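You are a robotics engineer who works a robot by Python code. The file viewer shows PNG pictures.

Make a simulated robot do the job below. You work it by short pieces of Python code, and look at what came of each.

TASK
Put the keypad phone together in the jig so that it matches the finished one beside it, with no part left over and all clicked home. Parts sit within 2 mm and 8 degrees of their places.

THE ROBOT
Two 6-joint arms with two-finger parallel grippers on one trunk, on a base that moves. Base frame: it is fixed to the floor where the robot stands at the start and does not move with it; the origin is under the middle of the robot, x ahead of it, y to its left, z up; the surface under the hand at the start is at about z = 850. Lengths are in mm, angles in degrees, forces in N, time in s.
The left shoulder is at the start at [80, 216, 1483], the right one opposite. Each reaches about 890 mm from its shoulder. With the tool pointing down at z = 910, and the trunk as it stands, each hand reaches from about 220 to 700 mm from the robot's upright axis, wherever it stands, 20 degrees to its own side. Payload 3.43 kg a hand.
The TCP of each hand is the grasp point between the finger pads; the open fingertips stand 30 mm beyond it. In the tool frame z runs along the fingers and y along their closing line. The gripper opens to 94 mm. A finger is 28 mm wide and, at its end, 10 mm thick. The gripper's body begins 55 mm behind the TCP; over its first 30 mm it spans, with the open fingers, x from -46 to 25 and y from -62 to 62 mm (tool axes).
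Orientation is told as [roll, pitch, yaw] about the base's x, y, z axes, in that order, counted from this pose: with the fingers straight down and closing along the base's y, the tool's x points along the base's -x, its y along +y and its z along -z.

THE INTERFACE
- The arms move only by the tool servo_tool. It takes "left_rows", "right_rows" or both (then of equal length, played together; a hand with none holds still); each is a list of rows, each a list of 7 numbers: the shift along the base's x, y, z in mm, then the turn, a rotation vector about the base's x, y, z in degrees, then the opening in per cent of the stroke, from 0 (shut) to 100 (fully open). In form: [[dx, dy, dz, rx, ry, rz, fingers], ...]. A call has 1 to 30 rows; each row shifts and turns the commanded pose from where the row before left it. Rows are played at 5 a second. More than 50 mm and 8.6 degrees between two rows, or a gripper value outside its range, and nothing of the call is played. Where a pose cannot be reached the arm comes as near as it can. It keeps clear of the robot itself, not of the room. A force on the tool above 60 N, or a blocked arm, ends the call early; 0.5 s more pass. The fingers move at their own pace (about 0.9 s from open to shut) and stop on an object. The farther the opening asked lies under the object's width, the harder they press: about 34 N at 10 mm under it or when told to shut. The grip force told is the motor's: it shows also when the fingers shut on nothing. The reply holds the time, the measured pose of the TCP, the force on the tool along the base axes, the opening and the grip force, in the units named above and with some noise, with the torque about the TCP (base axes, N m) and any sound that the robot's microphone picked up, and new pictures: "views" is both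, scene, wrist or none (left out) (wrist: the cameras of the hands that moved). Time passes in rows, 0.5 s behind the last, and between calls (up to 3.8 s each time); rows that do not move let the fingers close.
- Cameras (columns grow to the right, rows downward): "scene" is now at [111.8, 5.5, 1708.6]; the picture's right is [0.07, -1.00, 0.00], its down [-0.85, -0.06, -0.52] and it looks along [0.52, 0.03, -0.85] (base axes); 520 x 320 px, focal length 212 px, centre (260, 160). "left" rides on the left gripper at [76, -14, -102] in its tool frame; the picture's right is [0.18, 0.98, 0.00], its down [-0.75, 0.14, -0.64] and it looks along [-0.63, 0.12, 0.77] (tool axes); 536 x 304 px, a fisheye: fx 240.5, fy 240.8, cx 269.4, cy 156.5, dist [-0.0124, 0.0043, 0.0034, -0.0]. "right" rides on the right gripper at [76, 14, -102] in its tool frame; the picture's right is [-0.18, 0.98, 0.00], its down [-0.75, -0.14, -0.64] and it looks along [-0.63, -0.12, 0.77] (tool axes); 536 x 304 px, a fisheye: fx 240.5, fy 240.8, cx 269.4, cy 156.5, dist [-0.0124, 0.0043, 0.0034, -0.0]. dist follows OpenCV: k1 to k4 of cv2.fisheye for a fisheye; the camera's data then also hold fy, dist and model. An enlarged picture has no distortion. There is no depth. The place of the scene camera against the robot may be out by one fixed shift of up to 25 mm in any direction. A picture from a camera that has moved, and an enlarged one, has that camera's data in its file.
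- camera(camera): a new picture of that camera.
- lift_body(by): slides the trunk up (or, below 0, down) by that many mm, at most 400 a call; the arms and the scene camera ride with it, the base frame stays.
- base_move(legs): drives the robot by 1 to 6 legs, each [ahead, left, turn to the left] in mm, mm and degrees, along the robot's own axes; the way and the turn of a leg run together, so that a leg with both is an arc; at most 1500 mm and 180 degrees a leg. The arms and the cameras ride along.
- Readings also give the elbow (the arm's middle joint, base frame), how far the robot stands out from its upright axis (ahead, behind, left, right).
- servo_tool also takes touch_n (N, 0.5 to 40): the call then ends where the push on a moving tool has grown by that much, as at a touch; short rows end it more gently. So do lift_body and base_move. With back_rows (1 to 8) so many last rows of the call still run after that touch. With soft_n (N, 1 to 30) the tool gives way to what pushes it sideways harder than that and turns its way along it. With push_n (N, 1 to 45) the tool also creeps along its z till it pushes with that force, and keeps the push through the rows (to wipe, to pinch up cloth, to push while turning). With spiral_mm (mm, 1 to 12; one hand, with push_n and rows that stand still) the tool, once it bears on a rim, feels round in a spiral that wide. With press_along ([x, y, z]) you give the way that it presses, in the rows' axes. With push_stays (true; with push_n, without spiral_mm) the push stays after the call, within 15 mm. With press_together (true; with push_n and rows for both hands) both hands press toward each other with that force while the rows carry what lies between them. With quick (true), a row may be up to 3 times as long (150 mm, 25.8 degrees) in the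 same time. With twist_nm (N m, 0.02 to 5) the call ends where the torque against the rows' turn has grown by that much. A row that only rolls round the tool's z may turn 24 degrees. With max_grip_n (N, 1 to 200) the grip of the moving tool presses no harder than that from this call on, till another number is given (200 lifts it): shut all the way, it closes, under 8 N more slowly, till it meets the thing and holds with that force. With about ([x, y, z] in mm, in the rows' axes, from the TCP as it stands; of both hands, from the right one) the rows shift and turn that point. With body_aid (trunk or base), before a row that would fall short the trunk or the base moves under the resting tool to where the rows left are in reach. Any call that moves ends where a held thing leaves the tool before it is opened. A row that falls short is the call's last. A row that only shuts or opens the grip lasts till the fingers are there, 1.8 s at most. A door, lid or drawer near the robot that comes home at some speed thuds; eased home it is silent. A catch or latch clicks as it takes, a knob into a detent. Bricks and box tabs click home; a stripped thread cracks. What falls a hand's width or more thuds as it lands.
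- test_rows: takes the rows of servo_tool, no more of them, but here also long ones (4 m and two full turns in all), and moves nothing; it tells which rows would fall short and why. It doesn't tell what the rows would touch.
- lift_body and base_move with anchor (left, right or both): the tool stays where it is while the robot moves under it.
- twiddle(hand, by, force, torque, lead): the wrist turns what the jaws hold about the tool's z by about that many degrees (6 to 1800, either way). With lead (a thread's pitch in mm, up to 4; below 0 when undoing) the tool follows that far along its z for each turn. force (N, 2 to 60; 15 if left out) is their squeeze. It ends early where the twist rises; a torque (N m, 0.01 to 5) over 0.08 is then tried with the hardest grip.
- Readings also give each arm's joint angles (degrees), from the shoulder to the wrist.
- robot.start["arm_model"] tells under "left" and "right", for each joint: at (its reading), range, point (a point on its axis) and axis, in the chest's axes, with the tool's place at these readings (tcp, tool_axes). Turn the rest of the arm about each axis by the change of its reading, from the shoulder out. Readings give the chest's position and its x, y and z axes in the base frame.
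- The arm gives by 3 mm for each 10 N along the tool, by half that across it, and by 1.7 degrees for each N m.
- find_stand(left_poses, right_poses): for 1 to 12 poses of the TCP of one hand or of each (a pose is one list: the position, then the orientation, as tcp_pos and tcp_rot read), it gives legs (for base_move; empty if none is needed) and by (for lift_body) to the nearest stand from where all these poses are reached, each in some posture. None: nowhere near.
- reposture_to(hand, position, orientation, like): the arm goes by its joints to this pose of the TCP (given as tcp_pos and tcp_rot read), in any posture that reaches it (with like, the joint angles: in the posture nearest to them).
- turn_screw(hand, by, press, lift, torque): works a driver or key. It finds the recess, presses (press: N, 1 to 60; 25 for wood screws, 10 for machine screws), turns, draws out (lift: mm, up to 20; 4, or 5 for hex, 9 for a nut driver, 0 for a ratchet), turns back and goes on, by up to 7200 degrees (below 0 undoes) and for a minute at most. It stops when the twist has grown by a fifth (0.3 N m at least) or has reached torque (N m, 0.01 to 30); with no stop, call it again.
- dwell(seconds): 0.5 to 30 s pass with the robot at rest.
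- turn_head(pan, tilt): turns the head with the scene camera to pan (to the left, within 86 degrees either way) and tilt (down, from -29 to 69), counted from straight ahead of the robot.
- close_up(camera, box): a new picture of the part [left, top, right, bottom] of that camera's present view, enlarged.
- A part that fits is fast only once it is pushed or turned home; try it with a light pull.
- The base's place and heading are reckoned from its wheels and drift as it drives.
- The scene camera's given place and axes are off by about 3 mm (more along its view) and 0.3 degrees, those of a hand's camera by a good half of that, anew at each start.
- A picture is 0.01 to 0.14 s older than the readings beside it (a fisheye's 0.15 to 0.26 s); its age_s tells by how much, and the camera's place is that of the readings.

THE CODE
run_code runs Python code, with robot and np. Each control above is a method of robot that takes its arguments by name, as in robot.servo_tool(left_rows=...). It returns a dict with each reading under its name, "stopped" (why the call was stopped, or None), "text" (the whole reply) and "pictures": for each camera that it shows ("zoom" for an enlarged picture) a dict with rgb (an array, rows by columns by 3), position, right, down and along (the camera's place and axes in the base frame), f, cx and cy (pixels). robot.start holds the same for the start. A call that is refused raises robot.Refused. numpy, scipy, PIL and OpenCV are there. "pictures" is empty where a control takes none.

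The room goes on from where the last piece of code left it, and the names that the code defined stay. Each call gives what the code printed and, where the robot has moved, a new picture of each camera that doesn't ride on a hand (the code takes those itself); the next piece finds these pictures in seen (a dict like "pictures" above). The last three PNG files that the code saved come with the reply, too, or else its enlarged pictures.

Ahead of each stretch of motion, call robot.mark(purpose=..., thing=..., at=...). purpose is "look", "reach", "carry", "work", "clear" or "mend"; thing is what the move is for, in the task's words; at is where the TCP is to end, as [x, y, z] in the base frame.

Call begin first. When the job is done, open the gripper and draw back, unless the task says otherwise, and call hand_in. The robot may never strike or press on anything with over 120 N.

Request:
begin()

```text
The code runs in /workdir/runs/start0.
t: 0.0
left_tcp_pos: [574.3, 330.4, 1073.9]
left_tcp_rot: [0.0, 0.0, 0.0]
left_force: [-0.2, -0.4, 0.5]
left_wrist_torque: [-0.02, -0.02, -0.02]
left_gripper_width: 94.3
left_finger_force: 0.1
left_joint angles: [13.1, 27.8, 0.0, 86.8, 0.0, -114.6, -13.1]
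left_elbow: [276.1, 261.9, 1176.5]
right_tcp_pos: [580.6, -163.4, 1073.0]
right_tcp_rot: [0.0, 0.1, 0.0]
right_force: [-0.2, -0.1, 0.5]
right_wrist_torque: [-0.03, -0.04, 0.0]
right_gripper_width: 94.0
right_finger_force: 0.1
right_joint angles: [-6.0, 27.5, 0.0, 87.4, 0.0, -114.9, 6.0]
right_elbow: [278.9, -195.2, 1183.0]
trunk travel left (down, up): [-814.0, 26.0]
robot x, y, heading: [-3.3, 1.6, -0.1]
stands out: [627.0, 332.0, 392.0, 304.0]
chest position: [0.4, -0.3, 1483.4]
chest axes: [[1.0, 0.0, -0.0003], [0.0, 1.0, 0.0], [0.0003, 0.0, 1.0]]
head pan, tilt: [3.8, 58.4]
at 0 s; pictures: scene
```

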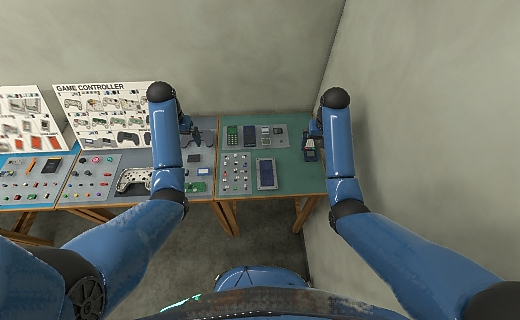

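```python
from PIL import Image
import cv2, json
def save(p,name,s=1):
    im=Image.fromarray(p['rgb'])
    if s!=1: im=im.resize((int(im.width*s),int(im.height*s)),Image.LANCZOS)
    im.save(name)
print(robot.start.keys())
print({k:v for k,v in robot.start['pictures']['scene'].items() if k!='rgb'})
r=robot.close_up(camera='scene',box=[210,110,340,200])
print(r['text']); z=r['pictures']['zoom']; print({k:v for k,v in z.items() if k!='rgb'}, z['rgb'].shape)
save(z,'z0.png',1.5)
rl=robot.camera(camera='left'); rr=robot.camera(camera='right')
save(rl['pictures']['left'],'l.png',2); save(rr['pictures']['right'],'r.png',2)
print({k:v for k,v in rr['pictures']['right'].items() if k!='rgb'})
print(robot.start['arm_model'])
```

```text
dict_keys(['stopped', 'text', 't', 'left_tcp_pos', 'left_tcp_rot', 'left_force', 'left_wrist_torque', 'left_gripper_width', 'left_finger_force', 'left_joint angles', 'left_elbow', 'right_tcp_pos', 'right_tcp_rot', 'right_force', 'right_wrist_torque', 'right_gripper_width', 'right_finger_force', 'right_joint angles', 'right_elbow', 'trunk travel left (down, up)', 'robot x, y, heading', 'stands out', 'chest position', 'chest axes', 'head pan, tilt', 'pictures', 'arm_model'])
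{'position': array([ 111.8,    5.5, 1708.6]), 'right': array([ 0.0663, -0.9978,  0.    ]), 'down': array([-0.85  , -0.0565, -0.5238]), 'along': array([ 0.5226,  0.0347, -0.8519]), 'f': 212.2, 'cx': 260.0, 'cy': 160.0, 'age_s': 0.046}
3.56 times; it has an f, cx and cy of its own
{'position': array([ 111.8,    5.5, 1708.6]), 'right': array([ 0.0663, -0.9978,  0.    ]), 'down': array([-0.85  , -0.0565, -0.5238]), 'along': array([ 0.5226,  0.0347, -0.8519]), 'f': 754.7, 'cx': 206.7, 'cy': 177.8, 'age_s': 0.046} (320, 520, 3)
{'position': array([ 506.2, -148.8, 1174.8]), 'right': array([1.844e-01, 9.829e-01, 4.000e-04]), 'down': array([ 0.7534, -0.1416,  0.642 ]), 'along': array([ 0.631 , -0.1181, -0.7667]), 'f': 240.5, 'cx': 269.4, 'cy': 156.5, 'fy': 240.8, 'dist': array([-0.0124,  0.0043,  0.0034, -0.    ]), 'model': 'fisheye', 'age_s': 0.185}
{'left': {'at': [13.07, 27.83, 0.0, 86.81, 0.0, -114.64, -13.07], 'range': [[-107.0, 107.0], [-66.0, 124.0], [0.0, 0.0], [2.0, 147.0], [-164.0, 164.0], [-115.0, 115.0], [-172.0, 172.0]], 'point': [[79.6, 215.6, 102.1], [79.6, 215.6, 0.2], [129.1, 227.1, -95.9], [276.4, 261.3, -302.9], [381.4, 285.6, -294.2], [572.6, 330.0, -204.1], [572.6, 330.0, -274.1]], 'axis': [[-0.0003, 0.0, 1.0], [0.2261, -0.9741, 0.0], [0.0, 0.0, 0.0], [0.2261, -0.9741, 0.0], [-0.8853, -0.2055, -0.4172], [0.2262, -0.9741, 0.0], [-0.0002, -0.0001, 1.0]], 'slides': [False, False, False, False, False, False, False], 'tcp': [572.6, 330.0, -409.1], 'tool_axes': [[-1.0, 0.0, -0.0002], [0.0, 1.0, 0.0001], [0.0002, 0.0001, -1.0]]}, 'right': {'at': [-5.98, 27.47, 0.0, 87.42, -0.01, -114.89, 5.98], 'range': [[-107.0, 107.0], [-66.0, 124.0], [0.0, 0.0], [2.0, 147.0], [-164.0, 164.0], [-115.0, 115.0], [-172.0, 172.0]], 'point': [[79.6, -215.7, 102.1], [79.6, -215.7, 0.2],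 [129.5, -210.5, -96.2], [278.6, -194.8, -304.2], [385.8, -183.6, -295.0], [580.6, -163.2, -204.1], [580.6, -163.2, -274.1]], 'axis': [[0.0003, 0.0, -1.0], [0.1042, -0.9946, 0.0], [0.0, 0.0, 0.0], [0.1042, -0.9946, 0.0], [0.9021, 0.0945, 0.4211], [0.1041, -0.9946, 0.0001], [0.0003, 0.0, -1.0]], 'slides': [False, False, False, False, False, False, False], 'tcp': [580.6, -163.2, -409.1], 'tool_axes': [[-1.0, 0.0, -0.0003], [0.0, 1.0, 0.0], [0.0003, 0.0, -1.0]]}}
at 0 s; pictures: z0.png, l.png, r.png
```

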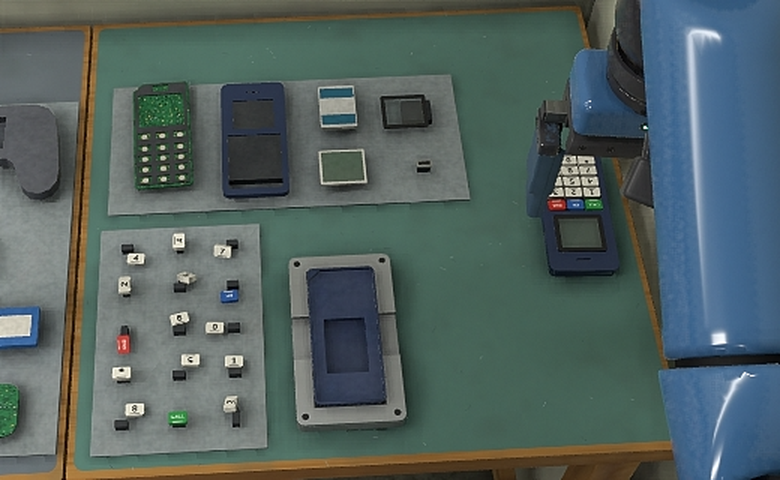

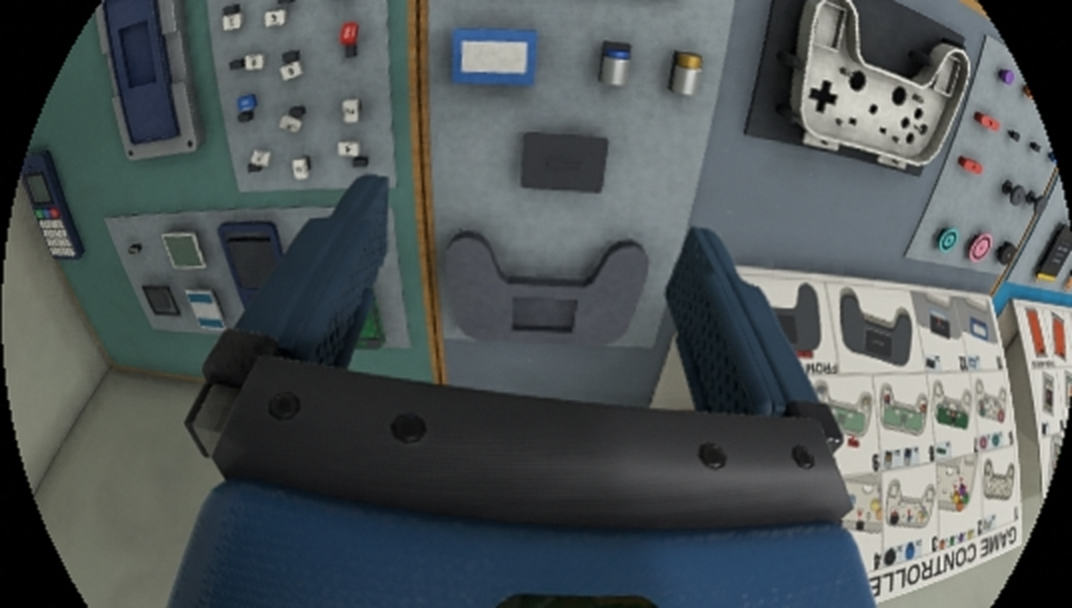

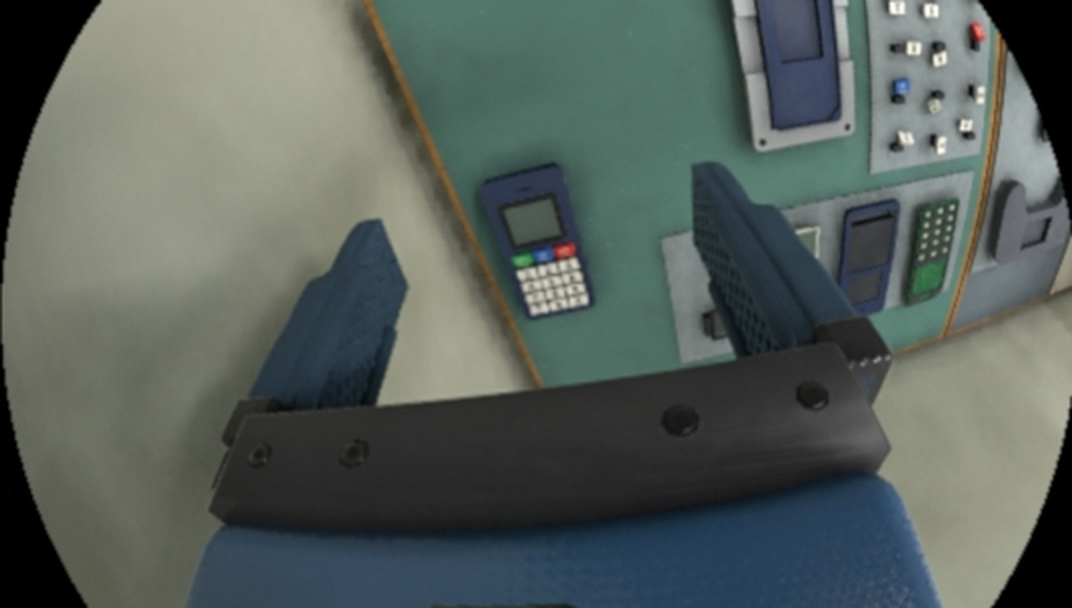

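```python
def cu(cam,box,name=None,s=2):
    r=robot.close_up(camera=cam,box=box); z=r['pictures']['zoom']
    if name: save(z,name,s)
    return z
def info(z): return {k:(v.round(4).tolist() if hasattr(v,'round') and not isinstance(v,float) else v) for k,v in z.items() if k!='rgb'}
S1=cu('scene',[215,148,295,198],'s1.png')
S2=cu('scene',[215,115,295,165],'s2.png')
R1=cu('right',[215,70,335,170],'r1.png')
for z in (S1,S2,R1): print(info(z))
```

```text
{'position': [111.8, 5.5, 1708.6], 'right': [0.0663, -0.9978, 0.0], 'down': [-0.85, -0.0565, -0.5238], 'along': [0.5226, 0.0347, -0.8519], 'f': 1358.4, 'cx': 292.0, 'cy': 76.8, 'age_s': 0.046}
{'position': [111.8, 5.5, 1708.6], 'right': [0.0663, -0.9978, 0.0], 'down': [-0.85, -0.0565, -0.5238], 'along': [0.5226, 0.0347, -0.8519], 'f': 1358.4, 'cx': 292.0, 'cy': 288.0, 'age_s': 0.046}
{'position': [506.2, -148.8, 1174.8], 'right': [0.1844, 0.9829, 0.0004], 'down': [0.7534, -0.1416, 0.642], 'along': [0.631, -0.1181, -0.7667], 'f': 1001.8, 'cx': 241.8, 'cy': 432.8, 'age_s': 0.185}
at 0 s; pictures: s1.png, s2.png, r1.png
```

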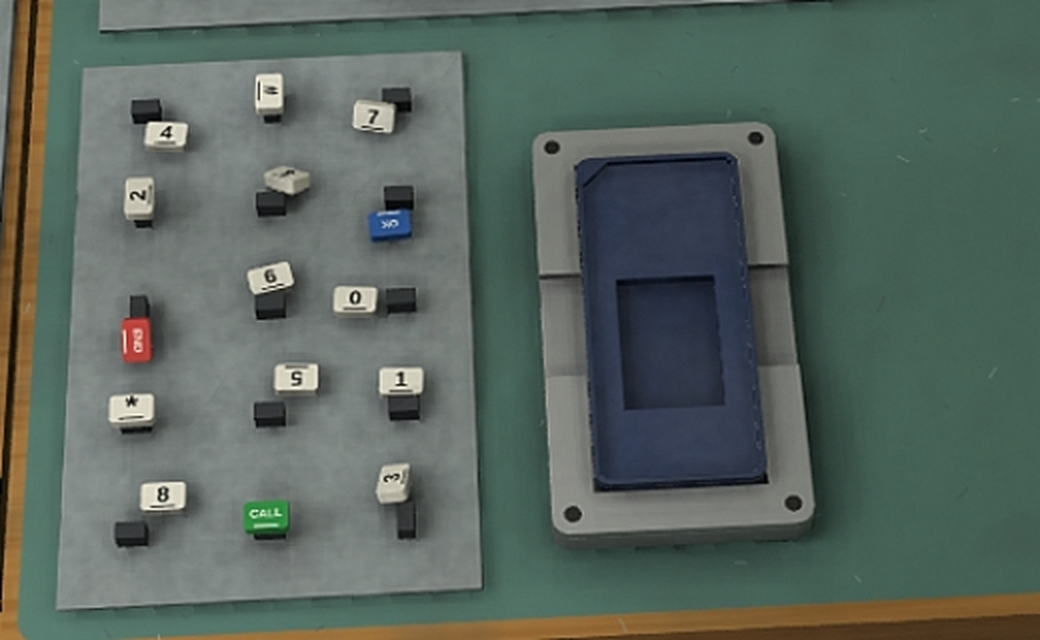

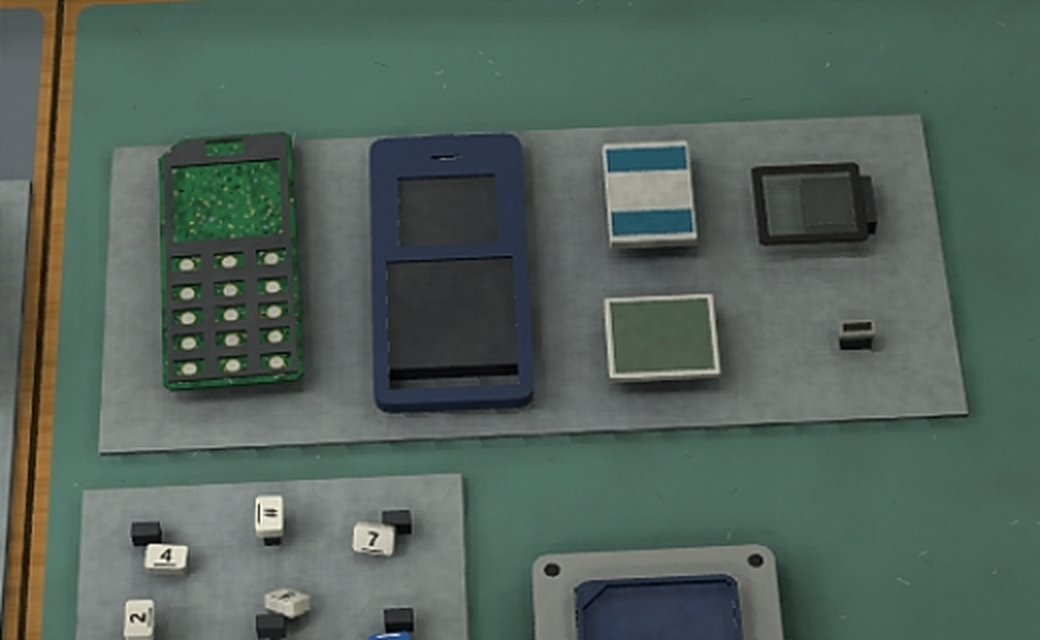

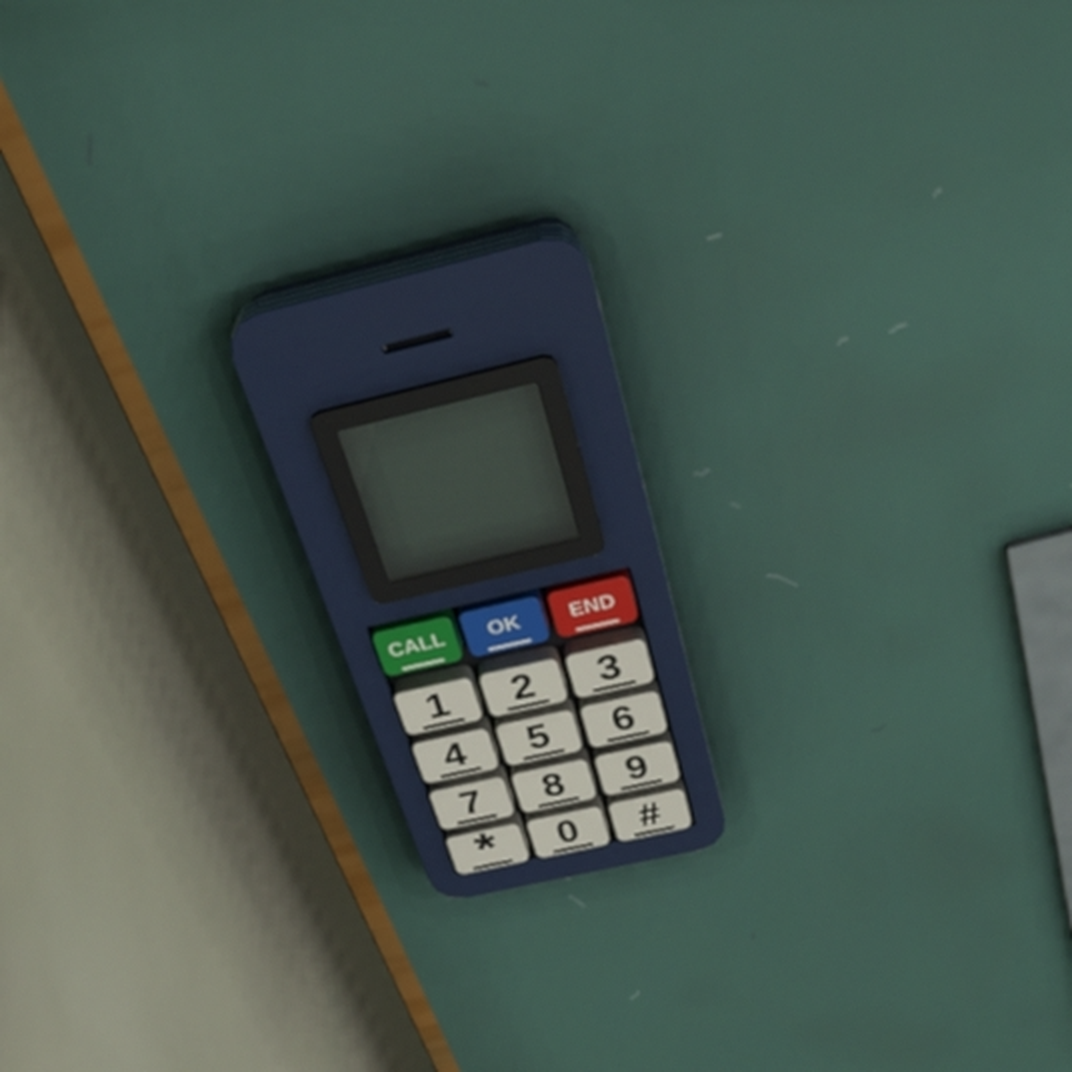

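```python
L1=cu('left',[105,0,200,95],'a.png',1.2)
R2=cu('right',[425,0,505,90],'b.png',1.2)
L2=cu('left',[50,95,150,175],'c.png',1.2)
for z in (L1,R2,L2): print(info(z), z['rgb'].shape)
```

```text
{'position': [497.5, 315.6, 1176.2], 'right': [-0.1844, 0.9828, -0.0017], 'down': [0.7532, 0.1425, 0.6422], 'along': [0.6314, 0.1172, -0.7666], 'f': 759.6, 'cx': 767.0, 'cy': 734.9, 'age_s': 0.248} (536, 536, 3)
{'position': [506.2, -148.8, 1174.8], 'right': [0.1844, 0.9829, 0.0004], 'down': [0.7534, -0.1416, 0.642], 'along': [0.631, -0.1181, -0.7667], 'f': 296.2, 'cx': -99.4, 'cy': 635.1, 'age_s': 0.185} (536, 536, 3)
{'position': [497.5, 315.6, 1176.2], 'right': [-0.1844, 0.9828, -0.0017], 'down': [0.7532, 0.1425, 0.6422], 'along': [0.6314, 0.1172, -0.7666], 'f': 663.0, 'cx': 897.0, 'cy': 356.9, 'age_s': 0.248} (536, 536, 3)
at 0 s; pictures: a.png, b.png, c.png
```

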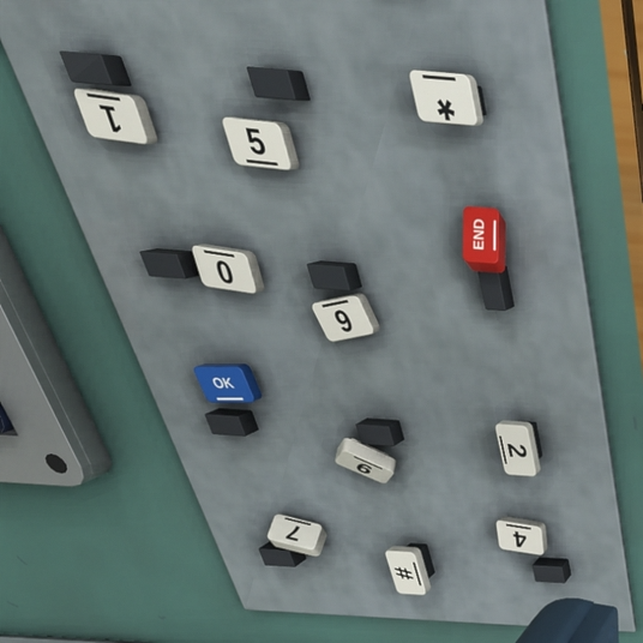

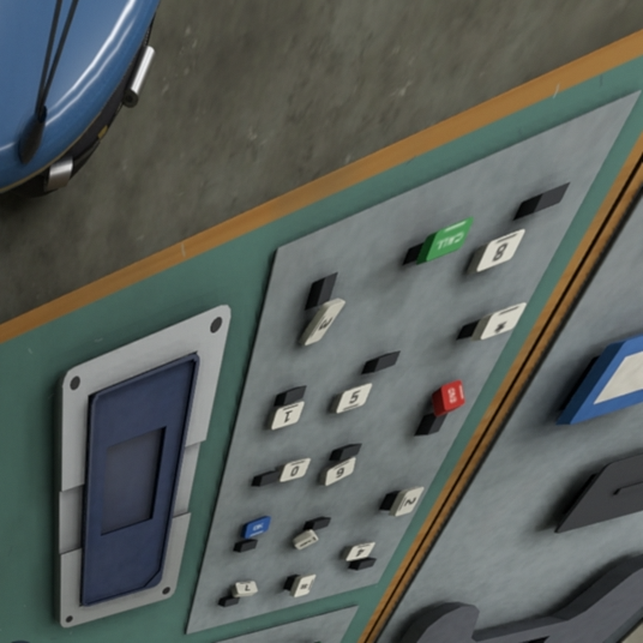

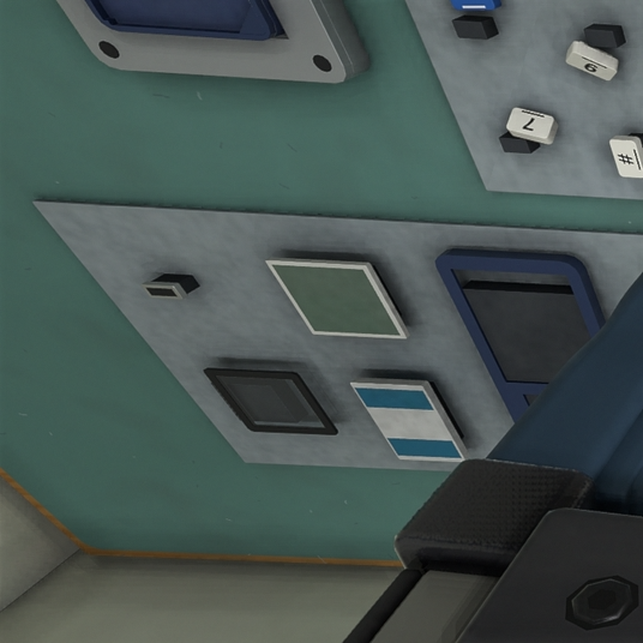

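```python
from scipy.spatial.transform import Rotation as Rot
from scipy.optimize import least_squares
def proj(p,X):
    X=np.asarray(X,float); d=X-p['position']
    x=d@p['right']; y=d@p['down']; z=d@p['along']
    if p.get('model')=='fisheye':
        r=np.hypot(x,y); th=np.arctan2(r,z); k=p['dist']
        td=th*(1+k[0]*th**2+k[1]*th**4+k[2]*th**6+k[3]*th**8)
        s=td/np.maximum(r,1e-9)
        return np.stack([p['cx']+p['f']*x*s,p['cy']+p['fy']*y*s],-1)
    return np.stack([p['cx']+p['f']*x/z,p['cy']+p.get('fy',p['f'])*y/z],-1)
def ray(p,uv):
    u,v=uv
    x=(u-p['cx'])/p['f']; y=(v-p['cy'])/p.get('fy',p['f'])
    if p.get('model')=='fisheye':
        td=np.hypot(x,y); th=td; k=p['dist']
        for _ in range(20): th=td/(1+k[0]*th**2+k[1]*th**4+k[2]*th**6+k[3]*th**8)
        s=np.sin(th)/max(td,1e-9); d=x*s*p['right']+y*s*p['down']+np.cos(th)*p['along']
    else: d=x*p['right']+y*p['down']+p['along']
    return d/np.linalg.norm(d)
def onz(p,uv,z):
    d=ray(p,uv); return p['position']+d*(z-p['position'][2])/d[2]
def tri(obs):
    A=np.zeros((3,3));b=np.zeros(3)
    for p,uv in obs:
        d=ray(p,uv); M=np.eye(3)-np.outer(d,d); A+=M; b+=M@p['position']
    X=np.linalg.solve(A,b)
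    return X,[round(float(np.linalg.norm(np.cross(X-p['position'],ray(p,uv)))),2) for p,uv in obs]
np.set_printoptions(precision=2,suppress=True,linewidth=160)
def P(z,uv,s): return (z,(uv[0]/s,uv[1]/s))
pts={
'matFR':[P(S1,(462,52),2),P(L1,(245,608),1.2),P(R2,(187,633),1.2)],
'matNR':[P(S1,(482,588),2),P(R2,(276,247),1.2)],
'jigFL':[P(S1,(552,147),2),P(L1,(56,463),1.2),P(R2,(166,591),1.2),P(L2,(322,63),1.2)],
'jigFR':[P(S1,(755,138),2),P(R2,(69,619),1.2),P(L2,(108,49),1.2)],
'jigNL':[P(S1,(572,514),2),P(R2,(216,325),1.2)],
'jigNR':[P(S1,(793,503),2),P(R2,(75,383),1.2)],
'k5':[P(S1,(296,378),2),P(L1,(256,142),1.2),P(R2,(353,398),1.2)],
'k1':[P(S1,(401,379),2),P(L1,(110,118),1.2),P(R2,(288,414),1.2)],
'k*':[P(S1,(131,402),2),P(L1,(446,109),1.2),P(R2,(503,325),1.2)],
'k0':[P(S1,(355,298),2),P(L1,(225,272),1.2),P(R2,(294,470),1.2)],
'k6':[P(S1,(270,276),2),P(L1,(344,321),1.2),P(R2,(340,473),1.2)],
'k2':[P(S1,(138,195),2),P(L1,(517,449),1.2),P(R2,(411,502),1.2)],
'k#':[P(S1,(270,92),2),P(L1,(404,573),1.2),P(R2,(304,585),1.2)],
'k4':[P(S1,(166,133),2),P(L1,(519,539),1.2),P(R2,(360,551),1.2)],
'k7':[P(S1,(373,117),2),P(L1,(295,533),1.2),P(R2,(245,588),1.2)],
'kOK':[P(S1,(390,223),2),P(L1,(223,383),1.2),P(R2,(257,527),1.2)],
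'kEND':[P(S1,(138,340),2),P(L1,(479,235),1.2),P(R2,(452,397),1.2)],
'lcd1':[P(S2,(604,297),2),P(L2,(408,337),1.2)],
'lcd2':[P(S2,(713,294),2),P(L2,(312,334),1.2)],
'lcd3':[P(S2,(720,373),2),P(L2,(266,260),1.2)],
'bat1':[P(S2,(602,144),2),P(L2,(466,459),1.2)],
'bat2':[P(S2,(697,233),2),P(L2,(350,383),1.2)],
'spk':[P(S2,(857,327),2),P(L2,(162,291),1.2)],
'mat2':[P(S2,(968,413),2),P(L2,(34,201),1.2)],
}
for k,o in pts.items():
    print(k,*tri(o), tri(o[1:])[0] if len(o)>2 else '')
```

```text
matFR [674.14  95.2  858.05] [6.39, 4.62, 5.44] [673.42  99.65 858.24]
matNR [458.69  63.42 867.48] [1.8, 1.8] 
jigFL [629.32  57.99 867.96] [6.45, 2.55, 5.87, 2.64] [628.39  61.81 869.91]
jigFR [636.73 -15.89 869.34] [6.09, 5.54, 4.08] [636.18 -11.4  869.8 ]
jigNL [481.72  35.29 880.61] [2.19, 2.19] 
jigNR [489.86 -36.65 882.98] [3.03, 3.03] 
k5 [532.14 138.63 863.75] [4.91, 4.23, 4.3] [531.93 142.34 864.21]
k1 [533.38 102.4  864.54] [5.25, 4.72, 5.06] [533.05 106.45 864.84]
k* [514.99 192.63 872.47] [4.98, 4.58, 4.36] [514.76 196.33 872.93]
k0 [564.37 121.91 863.92] [5.23, 4.57, 4.84] [563.99 125.85 864.2 ]
k6 [571.22 153.03 864.3 ] [5.28, 4.33, 4.35] [570.89 156.95 864.65]
k2 [595.9  202.86 872.93] [5.27, 4.19, 3.92] [595.44 206.69 873.02]
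k# [642.78 161.56 872.28] [5.48, 4.62, 4.85] [642.22 165.47 872.39]
k4 [627.14 198.23 864.73] [5.07, 4.46, 4.57] [626.6  201.79 864.65]
k7 [639.52 123.77 864.26] [5.44, 4.23, 4.68] [638.97 127.67 864.42]
kOK [595.36 112.93 864.06] [5.47, 4.34, 4.75] [594.88 117.   864.26]
kEND [542.21 195.39 866.14] [5.11, 4.23, 3.89] [542.02 199.12 866.62]
lcd1 [762.58  40.86 858.09] [0.26, 0.26] 
lcd2 [766.98  -1.68 859.39] [1.12, 1.12] 
lcd3 [729.07  -6.03 858.8 ] [0.79, 0.79] 
bat1 [838.82  46.52 860.38] [0.5, 0.5] 
bat2 [794.61   5.89 861.07] [0.32, 0.32] 
spk [753.9  -58.24 860.04] [0.95, 0.95] 
mat2 [ 723.91 -102.48  848.54] [0.82, 0.82]
at 0 s; pictures: none, as the robot has not moved
```

```python
def shifted(p,d):
    q=dict(p); q['position']=p['position']+d; return q
def isS(p): return p['position'][2]>1500
names=list(pts)
def res(x):
    out=[]
    for k in names:
        o=[(shifted(p,x[:3]) if isS(p) else p,uv) for p,uv in pts[k]]
        X,_=tri(o)
        for p,uv in o: out+=list(np.cross(X-p['position'],ray(p,uv)))
    return np.array(out+list(x[:3]*0.02))
s=least_squares(res,np.zeros(3)); print(s.x, np.sqrt(np.mean(s.fun**2)))
SH=s.x
for k,o in pts.items():
    o=[(shifted(p,SH) if isS(p) else p,uv) for p,uv in o]
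    print(k,*tri(o))
print(robot.find_stand(left_poses=[[830,30,890,0,0,0],[490,200,885,0,0,90],[490,200,885,0,0,-90],[560,10,900,0,0,0],[810,-50,890,0,0,90],[800,180,890,0,0,0]]))
```

```text
[-1.39  9.13  1.6 ] 1.245256347094671
matFR [673.76  99.01 858.46] [1.19, 3.0, 3.74]
matNR [459.16  71.5  859.14] [0.85, 0.85]
jigFL [628.42  61.38 869.62] [0.75, 1.99, 3.83, 2.1]
jigFR [636.34 -12.02 869.84] [0.9, 3.36, 3.05]
jigNL [482.79  43.14 871.62] [0.42, 0.42]
jigNR [491.3  -30.3  873.26] [0.03, 0.03]
k5 [531.77 142.64 864.05] [0.51, 3.18, 2.83]
k1 [533.04 106.44 864.83] [0.02, 3.65, 3.64]
k* [514.59 196.63 872.74] [0.51, 3.46, 3.09]
k0 [564.02 125.9  864.25] [0.12, 3.39, 3.48]
k6 [570.86 157.01 864.62] [0.1, 2.94, 2.86]
k2 [595.55 206.8  873.19] [0.36, 2.37, 2.68]
k# [642.42 165.45 872.61] [0.55, 3.14, 3.68]
k4 [626.82 202.1  864.97] [0.83, 3.04, 3.72]
k7 [639.16 127.66 864.63] [0.52, 2.77, 3.28]
kOK [595.01 116.89 864.4 ] [0.35, 2.93, 3.25]
kEND [541.83 199.36 866.39] [0.53, 2.87, 2.42]
lcd1 [754.31  49.61 868.34] [0.05, 0.05]
lcd2 [759.36   7.5  868.67] [0.88, 0.88]
lcd3 [722.35   3.2  867.85] [0.86, 0.86]
bat1 [828.83  55.04 870.73] [0.35, 0.35]
bat2 [786.3   14.97 870.54] [0.14, 0.14]
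spk [747.38 -48.62 868.23] [0.83, 0.83]
mat2 [718.42 -92.6  856.17] [0.98, 0.98]
{'stopped': None, 'text': 'legs: None\nby: None', 'legs': None, 'by': None, 'pictures': {}}
at 0 s; pictures: scene
```

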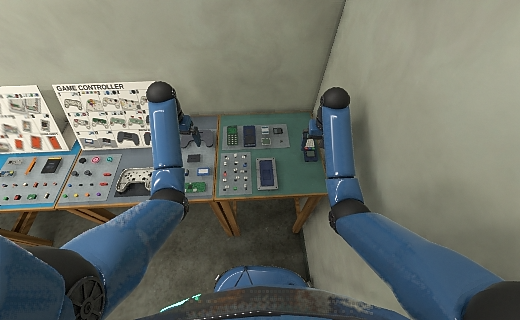

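```python
AM=robot.start['arm_model']
def fk(q,side='left',full=False):
    m=AM[side]; R=np.eye(3); t=np.zeros(3); ptsj=[]
    for i in range(7):
        a=np.array(m['axis'][i]); p=np.array(m['point'][i])
        ptsj.append(R@p+t)
        if np.linalg.norm(a)<0.5: continue
        Ri=Rot.from_rotvec(a/np.linalg.norm(a)*np.radians(q[i]-m['at'][i])).as_matrix()
        t=t+R@(p-Ri@p); R=R@Ri
    T=R@np.array(m['tcp'])+t; A=R@np.array(m['tool_axes']).T
    return (T,A,ptsj) if full else (T,A)
R0=np.diag([-1.,1,-1])
def rpy2R(rpy): return Rot.from_euler('xyz',rpy,degrees=True).as_matrix()@R0
def R2rpy(R): return Rot.from_matrix(R@R0.T).as_euler('xyz',degrees=True)
def ik(pos,R,chest,head=0,side='left',q0=None):
    m=AM[side]; Rc=Rot.from_euler('z',head,degrees=True).as_matrix()
    p=Rc.T@(np.array(pos)-chest); Rt=Rc.T@R
    idx=[0,1,3,4,5,6]; lo=np.array([m['range'][i][0] for i in idx]); hi=np.array([m['range'][i][1] for i in idx])
    def f(x):
        q=np.zeros(7); q[idx]=x; T,A=fk(q,side)
        return np.r_[T-p,Rot.from_matrix(A@Rt.T).as_rotvec()*300]
    x0=np.clip(np.array(q0 if q0 is not None else m['at'])[idx],lo+1,hi-1)
    s=least_squares(f,x0,bounds=(lo,hi)); q=np.zeros(7); q[idx]=s.x
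    return q,np.linalg.norm(s.fun)
for cz in (1483,1430,1380,1330,1280):
    for z in (890,960):
        ok=[d for d in range(100,760,20) if ik([80+d,216,z],R0,np.array([0,0,cz]))[1]<0.5]
        print(cz,z,ok[0],ok[-1])
sc=shifted(robot.start['pictures']['scene'],SH)
for uv in [(326,192),(312,113),(219,115),(216,198)]: print('table',onz(sc,uv,855))
for uv in [(303,235),(312,285)]: print('wall-floor',onz(sc,uv,0))
for z in (150,300): print('base front',onz(sc,(260,266),z),onz(sc,(214,285),z),onz(sc,(308,285),z))
for uv in [(237,235),(296,232)]: print('leg',onz(sc,uv,0))
z=cu('scene',[180,170,360,300],'a.png',2)
z=cu('scene',[270,70,400,200],'b.png',2)
```

```text
1483 890 100 560
1483 960 100 600
1430 890 100 580
1430 960 100 620
1380 890 100 620
1380 960 500 640
1330 890 140 640
1330 960 560 660
1280 890 540 640
1280 960 600 660
table [ 491.7  -246.43  855.  ]
table [ 955.42 -214.66  855.  ]
table [906.99 291.07 855.  ]
table [432.92 223.95 855.  ]
wall-floor [ 498.96 -294.52    0.  ]
wall-floor [ 166.62 -343.63    0.  ]
base front [247.72  23.7  150.  ] [120.52 307.34 150.  ] [ 160.01 -286.92  150.  ]
base front [234.52  22.83 300.  ] [119.55 279.2  300.  ] [ 155.24 -257.93  300.  ]
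leg [464.96 217.27   0.  ]
leg [ 518.09 -240.75    0.  ]
at 0 s; pictures: a.png, b.png
```

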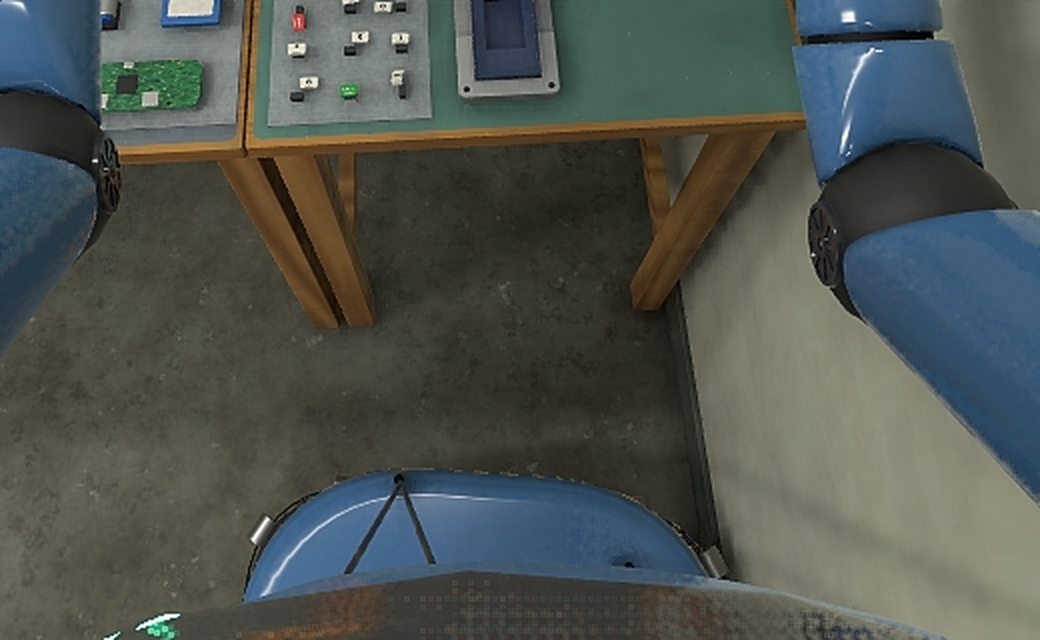

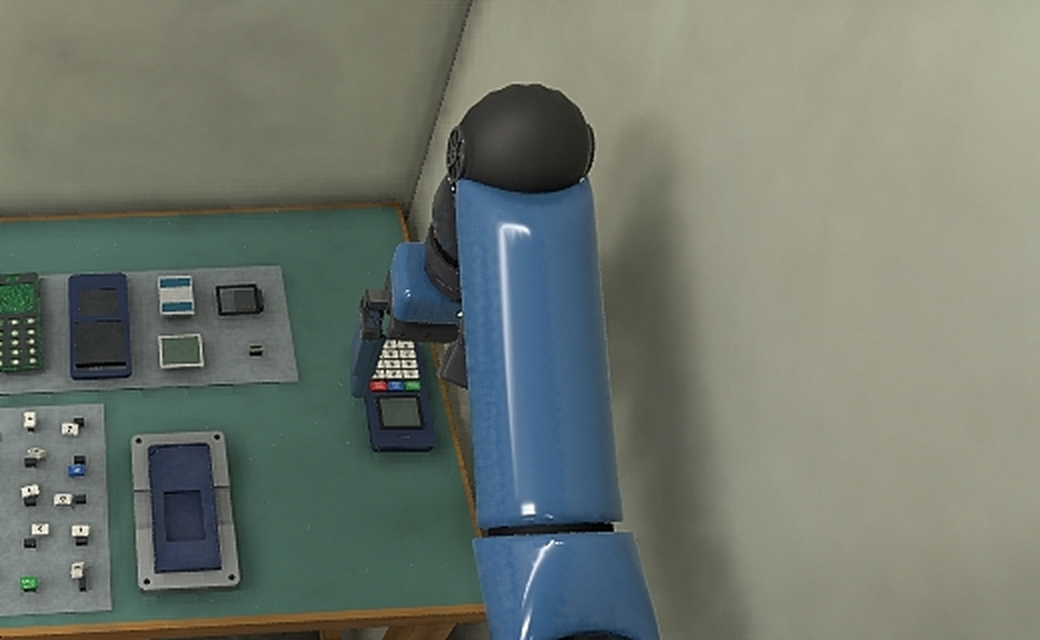

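```python
pl=rl['pictures']['left']
a7=np.radians(7.1); T7=np.array([[np.cos(a7),np.sin(a7),0],[-np.sin(a7),np.cos(a7),0],[0,0,1]])
for uv in [(370,133),(497,148),(340,160),(325,200)]: print(uv,T7@onz(pl,uv,855))
z=cu('scene',[40,70,220,200],'a.png',2)
print('top corner', tri([(sc,(55,85)),(pl,(511,267))]))
X=tri([(sc,(55,85)),(pl,(511,267))])[0]; print(T7@X)
X=tri([(sc,(80,150)),(pl,(497,148))])[0]; print(T7@X)
for i in range(4):
    r=robot.camera(camera='left'); print(r['text'], r['pictures']['left']['position'], r['pictures']['left']['along'].tolist())
print(r.keys())
```

```text
(370, 133) [738.16 436.28 855.  ]
(497, 148) [738.67 826.45 855.  ]
(340, 160) [801.48 396.3  855.  ]
(325, 200) [914.14 393.14 855.  ]
top corner (array([ 786.24,  932.79, 1107.38]), [7.72, 7.72])
[ 895.5   828.46 1107.38]
[750.59 854.27 841.35]
taken [ 497.5  315.6 1176.2] [0.6314, 0.1172, -0.7666]
taken [ 497.5  315.6 1176.2] [0.6314, 0.1172, -0.7666]
taken [ 497.5  315.6 1176.2] [0.6314, 0.1172, -0.7666]
taken [ 497.5  315.6 1176.2] [0.6314, 0.1172, -0.7666]
dict_keys(['stopped', 'text', 'taken', 'pictures'])
at 0 s; pictures: a.png
```

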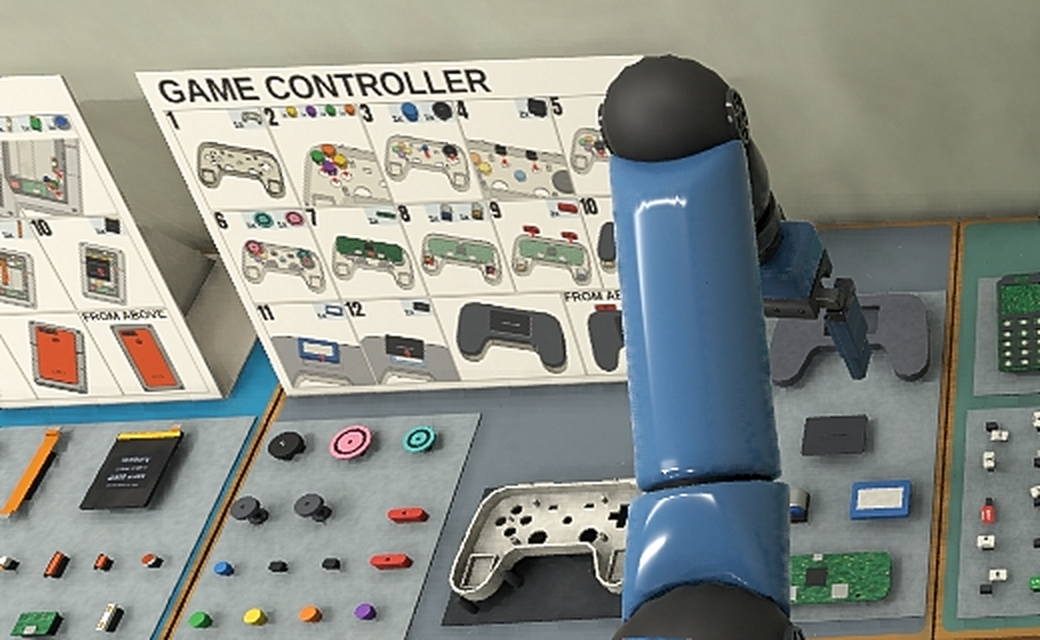

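```python
robot.mark(purpose='reach',thing='phone parts on the table',at=[800,-67,1020])
r=robot.base_move(legs=[[200,12,7.1]]); print(r['text'])
r=robot.lift_body(by=-50); print(r['text'])
LAST=r
```

```text
t: 2.7
left_tcp_pos: [724.9, 421.7, 1073.4]
left_tcp_rot: [0.0, 0.0, 7.0]
left_force: [0.7, 0.0, 0.8]
left_wrist_torque: [0.0, -0.01, -0.02]
left_gripper_width: 94.3
left_finger_force: 0.0
left_joint angles: [13.1, 27.8, 0.0, 86.8, 0.0, -114.7, -13.1]
left_elbow: [439.2, 316.8, 1179.7]
right_tcp_pos: [792.9, -67.1, 1073.2]
right_tcp_rot: [0.0, -0.1, 7.0]
right_force: [0.5, -0.2, -0.7]
right_wrist_torque: [-0.01, -0.04, -0.03]
right_gripper_width: 94.0
right_finger_force: 0.0
right_joint angles: [-6.0, 27.5, 0.0, 87.4, 0.0, -114.9, 6.0]
right_elbow: [500.1, -137.5, 1178.2]
trunk travel left (down, up): [-814.0, 26.0]
robot x, y, heading: [196.2, 27.7, 7.2]
stands out: [626.0, 370.0, 392.0, 325.0]
chest position: [196.4, 24.3, 1482.5]
chest axes: [[0.9926, 0.1217, 0.0008], [-0.1217, 0.9926, 0.0001], [-0.0008, -0.0002, 1.0]]
head pan, tilt: [3.8, 58.4]
t: 4.0
left_tcp_pos: [724.5, 421.2, 1023.6]
left_tcp_rot: [0.0, 0.0, 7.0]
left_force: [1.0, -0.2, -0.2]
left_wrist_torque: [0.02, -0.03, 0.0]
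left_gripper_width: 94.3
left_finger_force: 0.1
left_joint angles: [13.1, 27.8, 0.0, 86.8, 0.0, -114.6, -13.1]
left_elbow: [438.6, 318.3, 1129.9]
right_tcp_pos: [794.7, -65.1, 1023.4]
right_tcp_rot: [0.0, -0.1, 7.0]
right_force: [0.7, -0.6, -0.2]
right_wrist_torque: [-0.01, -0.01, -0.01]
right_gripper_width: 94.0
right_finger_force: 0.2
right_joint angles: [-6.0, 27.5, 0.0, 87.4, 0.0, -114.8, 6.0]
right_elbow: [496.2, -136.1, 1128.7]
trunk travel left (down, up): [-764.0, 76.0]
robot x, y, heading: [196.4, 27.7, 7.2]
stands out: [627.0, 370.0, 392.0, 325.0]
chest position: [197.2, 24.5, 1433.4]
chest axes: [[0.9926, 0.1217, 0.0002], [-0.1217, 0.9926, 0.0], [-0.0002, 0.0, 1.0]]
head pan, tilt: [3.8, 58.4]
at 4 s; pictures: scene
```

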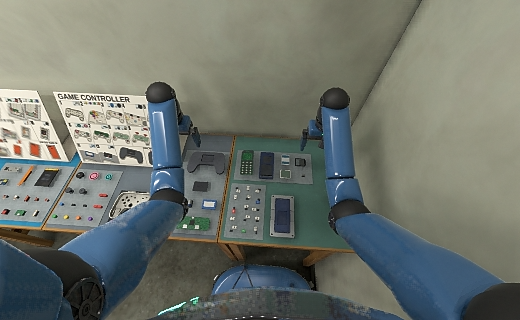

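```python
rr=robot.camera(camera='right')['pictures']['right']; rl=robot.camera(camera='left')['pictures']['left']
save(rr,'r.png',2)
S3=cu('scene',[228,183,308,241],'s1.png',2.4)
S4=cu('scene',[232,140,316,190],'s2.png',2.4)
print(info(rr),info(rl),info(S3),info(S4),sep='\n')
```

```text
{'position': [716.3, -63.3, 1124.4], 'right': [0.0631, 0.998, 0.0004], 'down': [0.7644, -0.0486, 0.643], 'along': [0.6417, -0.0402, -0.7659], 'f': 240.5, 'cx': 269.4, 'cy': 156.5, 'fy': 240.8, 'dist': [-0.0124, 0.0043, 0.0034, -0.0], 'model': 'fisheye', 'age_s': 0.193}
{'position': [651.9, 397.0, 1127.0], 'right': [-0.3017, 0.9534, 0.0006], 'down': [0.7313, 0.231, 0.6417], 'along': [0.6118, 0.194, -0.7669], 'f': 240.5, 'cx': 269.4, 'cy': 156.5, 'fy': 240.8, 'dist': [-0.0124, 0.0043, 0.0034, -0.0], 'model': 'fisheye', 'age_s': 0.222}
{'position': [307.1, 42.7, 1659.5], 'right': [0.1873, -0.9823, 0.0], 'down': [-0.8365, -0.1595, -0.5242], 'along': [0.5149, 0.0982, -0.8516], 'f': 1171.0, 'cx': 215.9, 'cy': -126.9, 'age_s': 0.02}
{'position': [307.1, 42.7, 1659.5], 'right': [0.1873, -0.9823, 0.0], 'down': [-0.8365, -0.1595, -0.5242], 'along': [0.5149, 0.0982, -0.8516], 'f': 1313.9, 'cx': 173.3, 'cy': 129.0, 'age_s': 0.02}
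at 4 s; pictures: r.png, s1.png, s2.png
```

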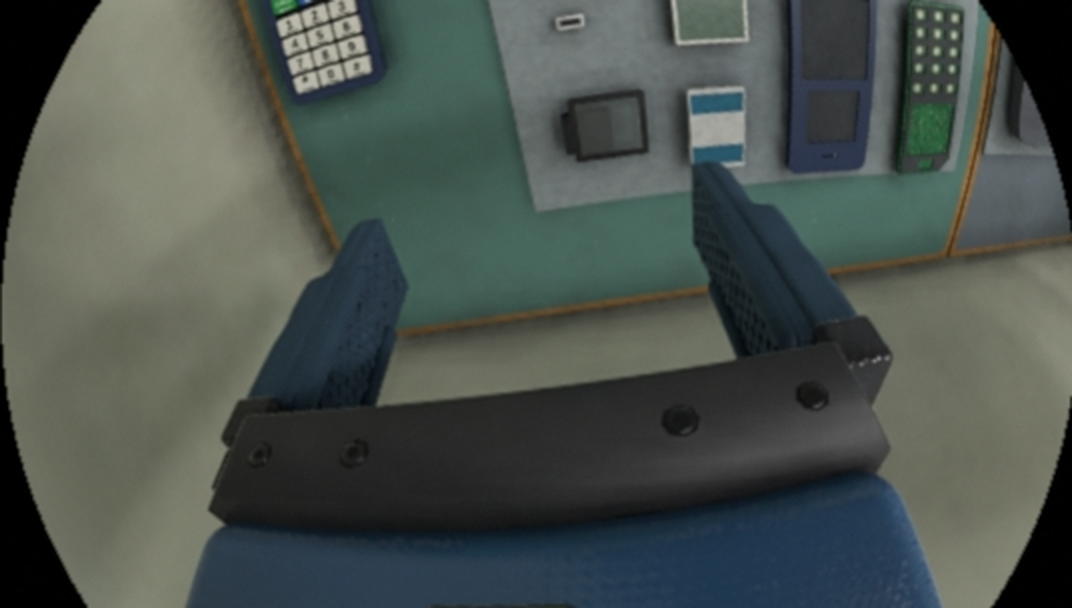

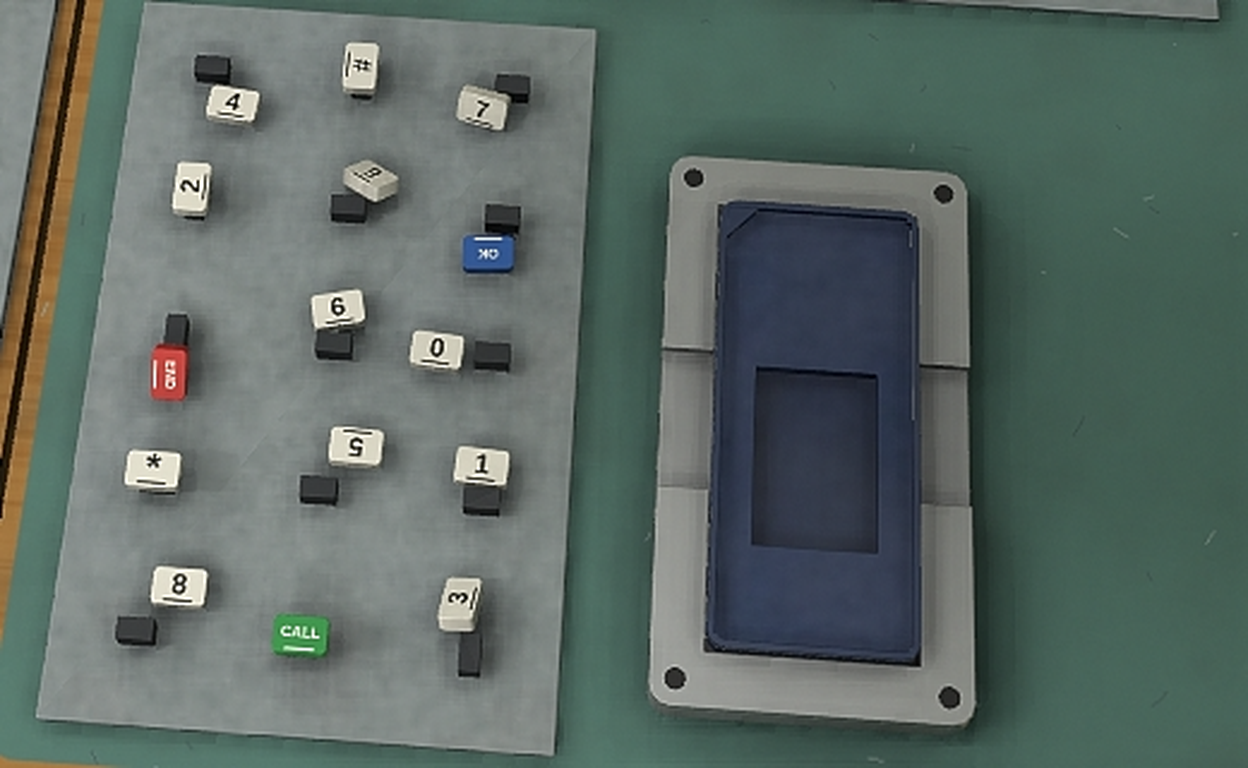

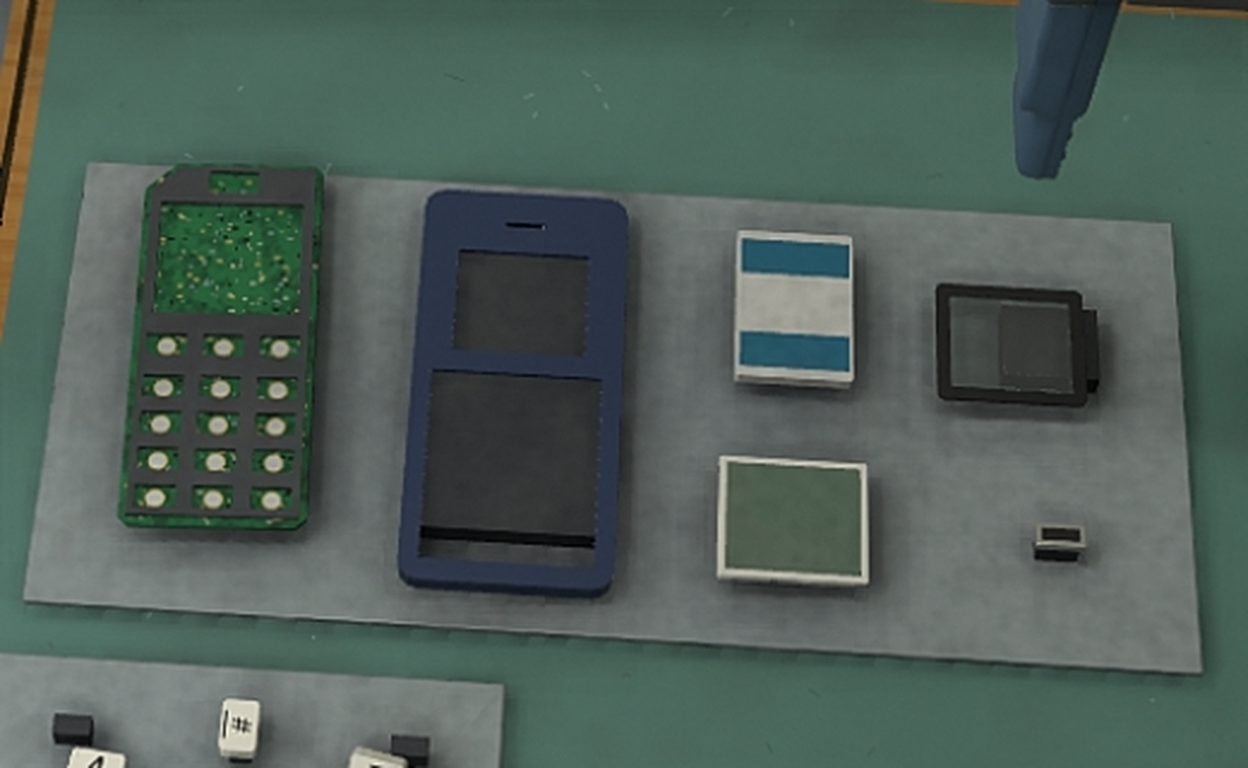

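```python
A=cu('right',[272,0,382,95],'a.png',2)
B=cu('right',[385,0,490,95],'b.png',2)
C=cu('right',[125,0,200,60],'c.png',1.6)
```

```text
at 4 s; pictures: a.png, b.png, c.png
```

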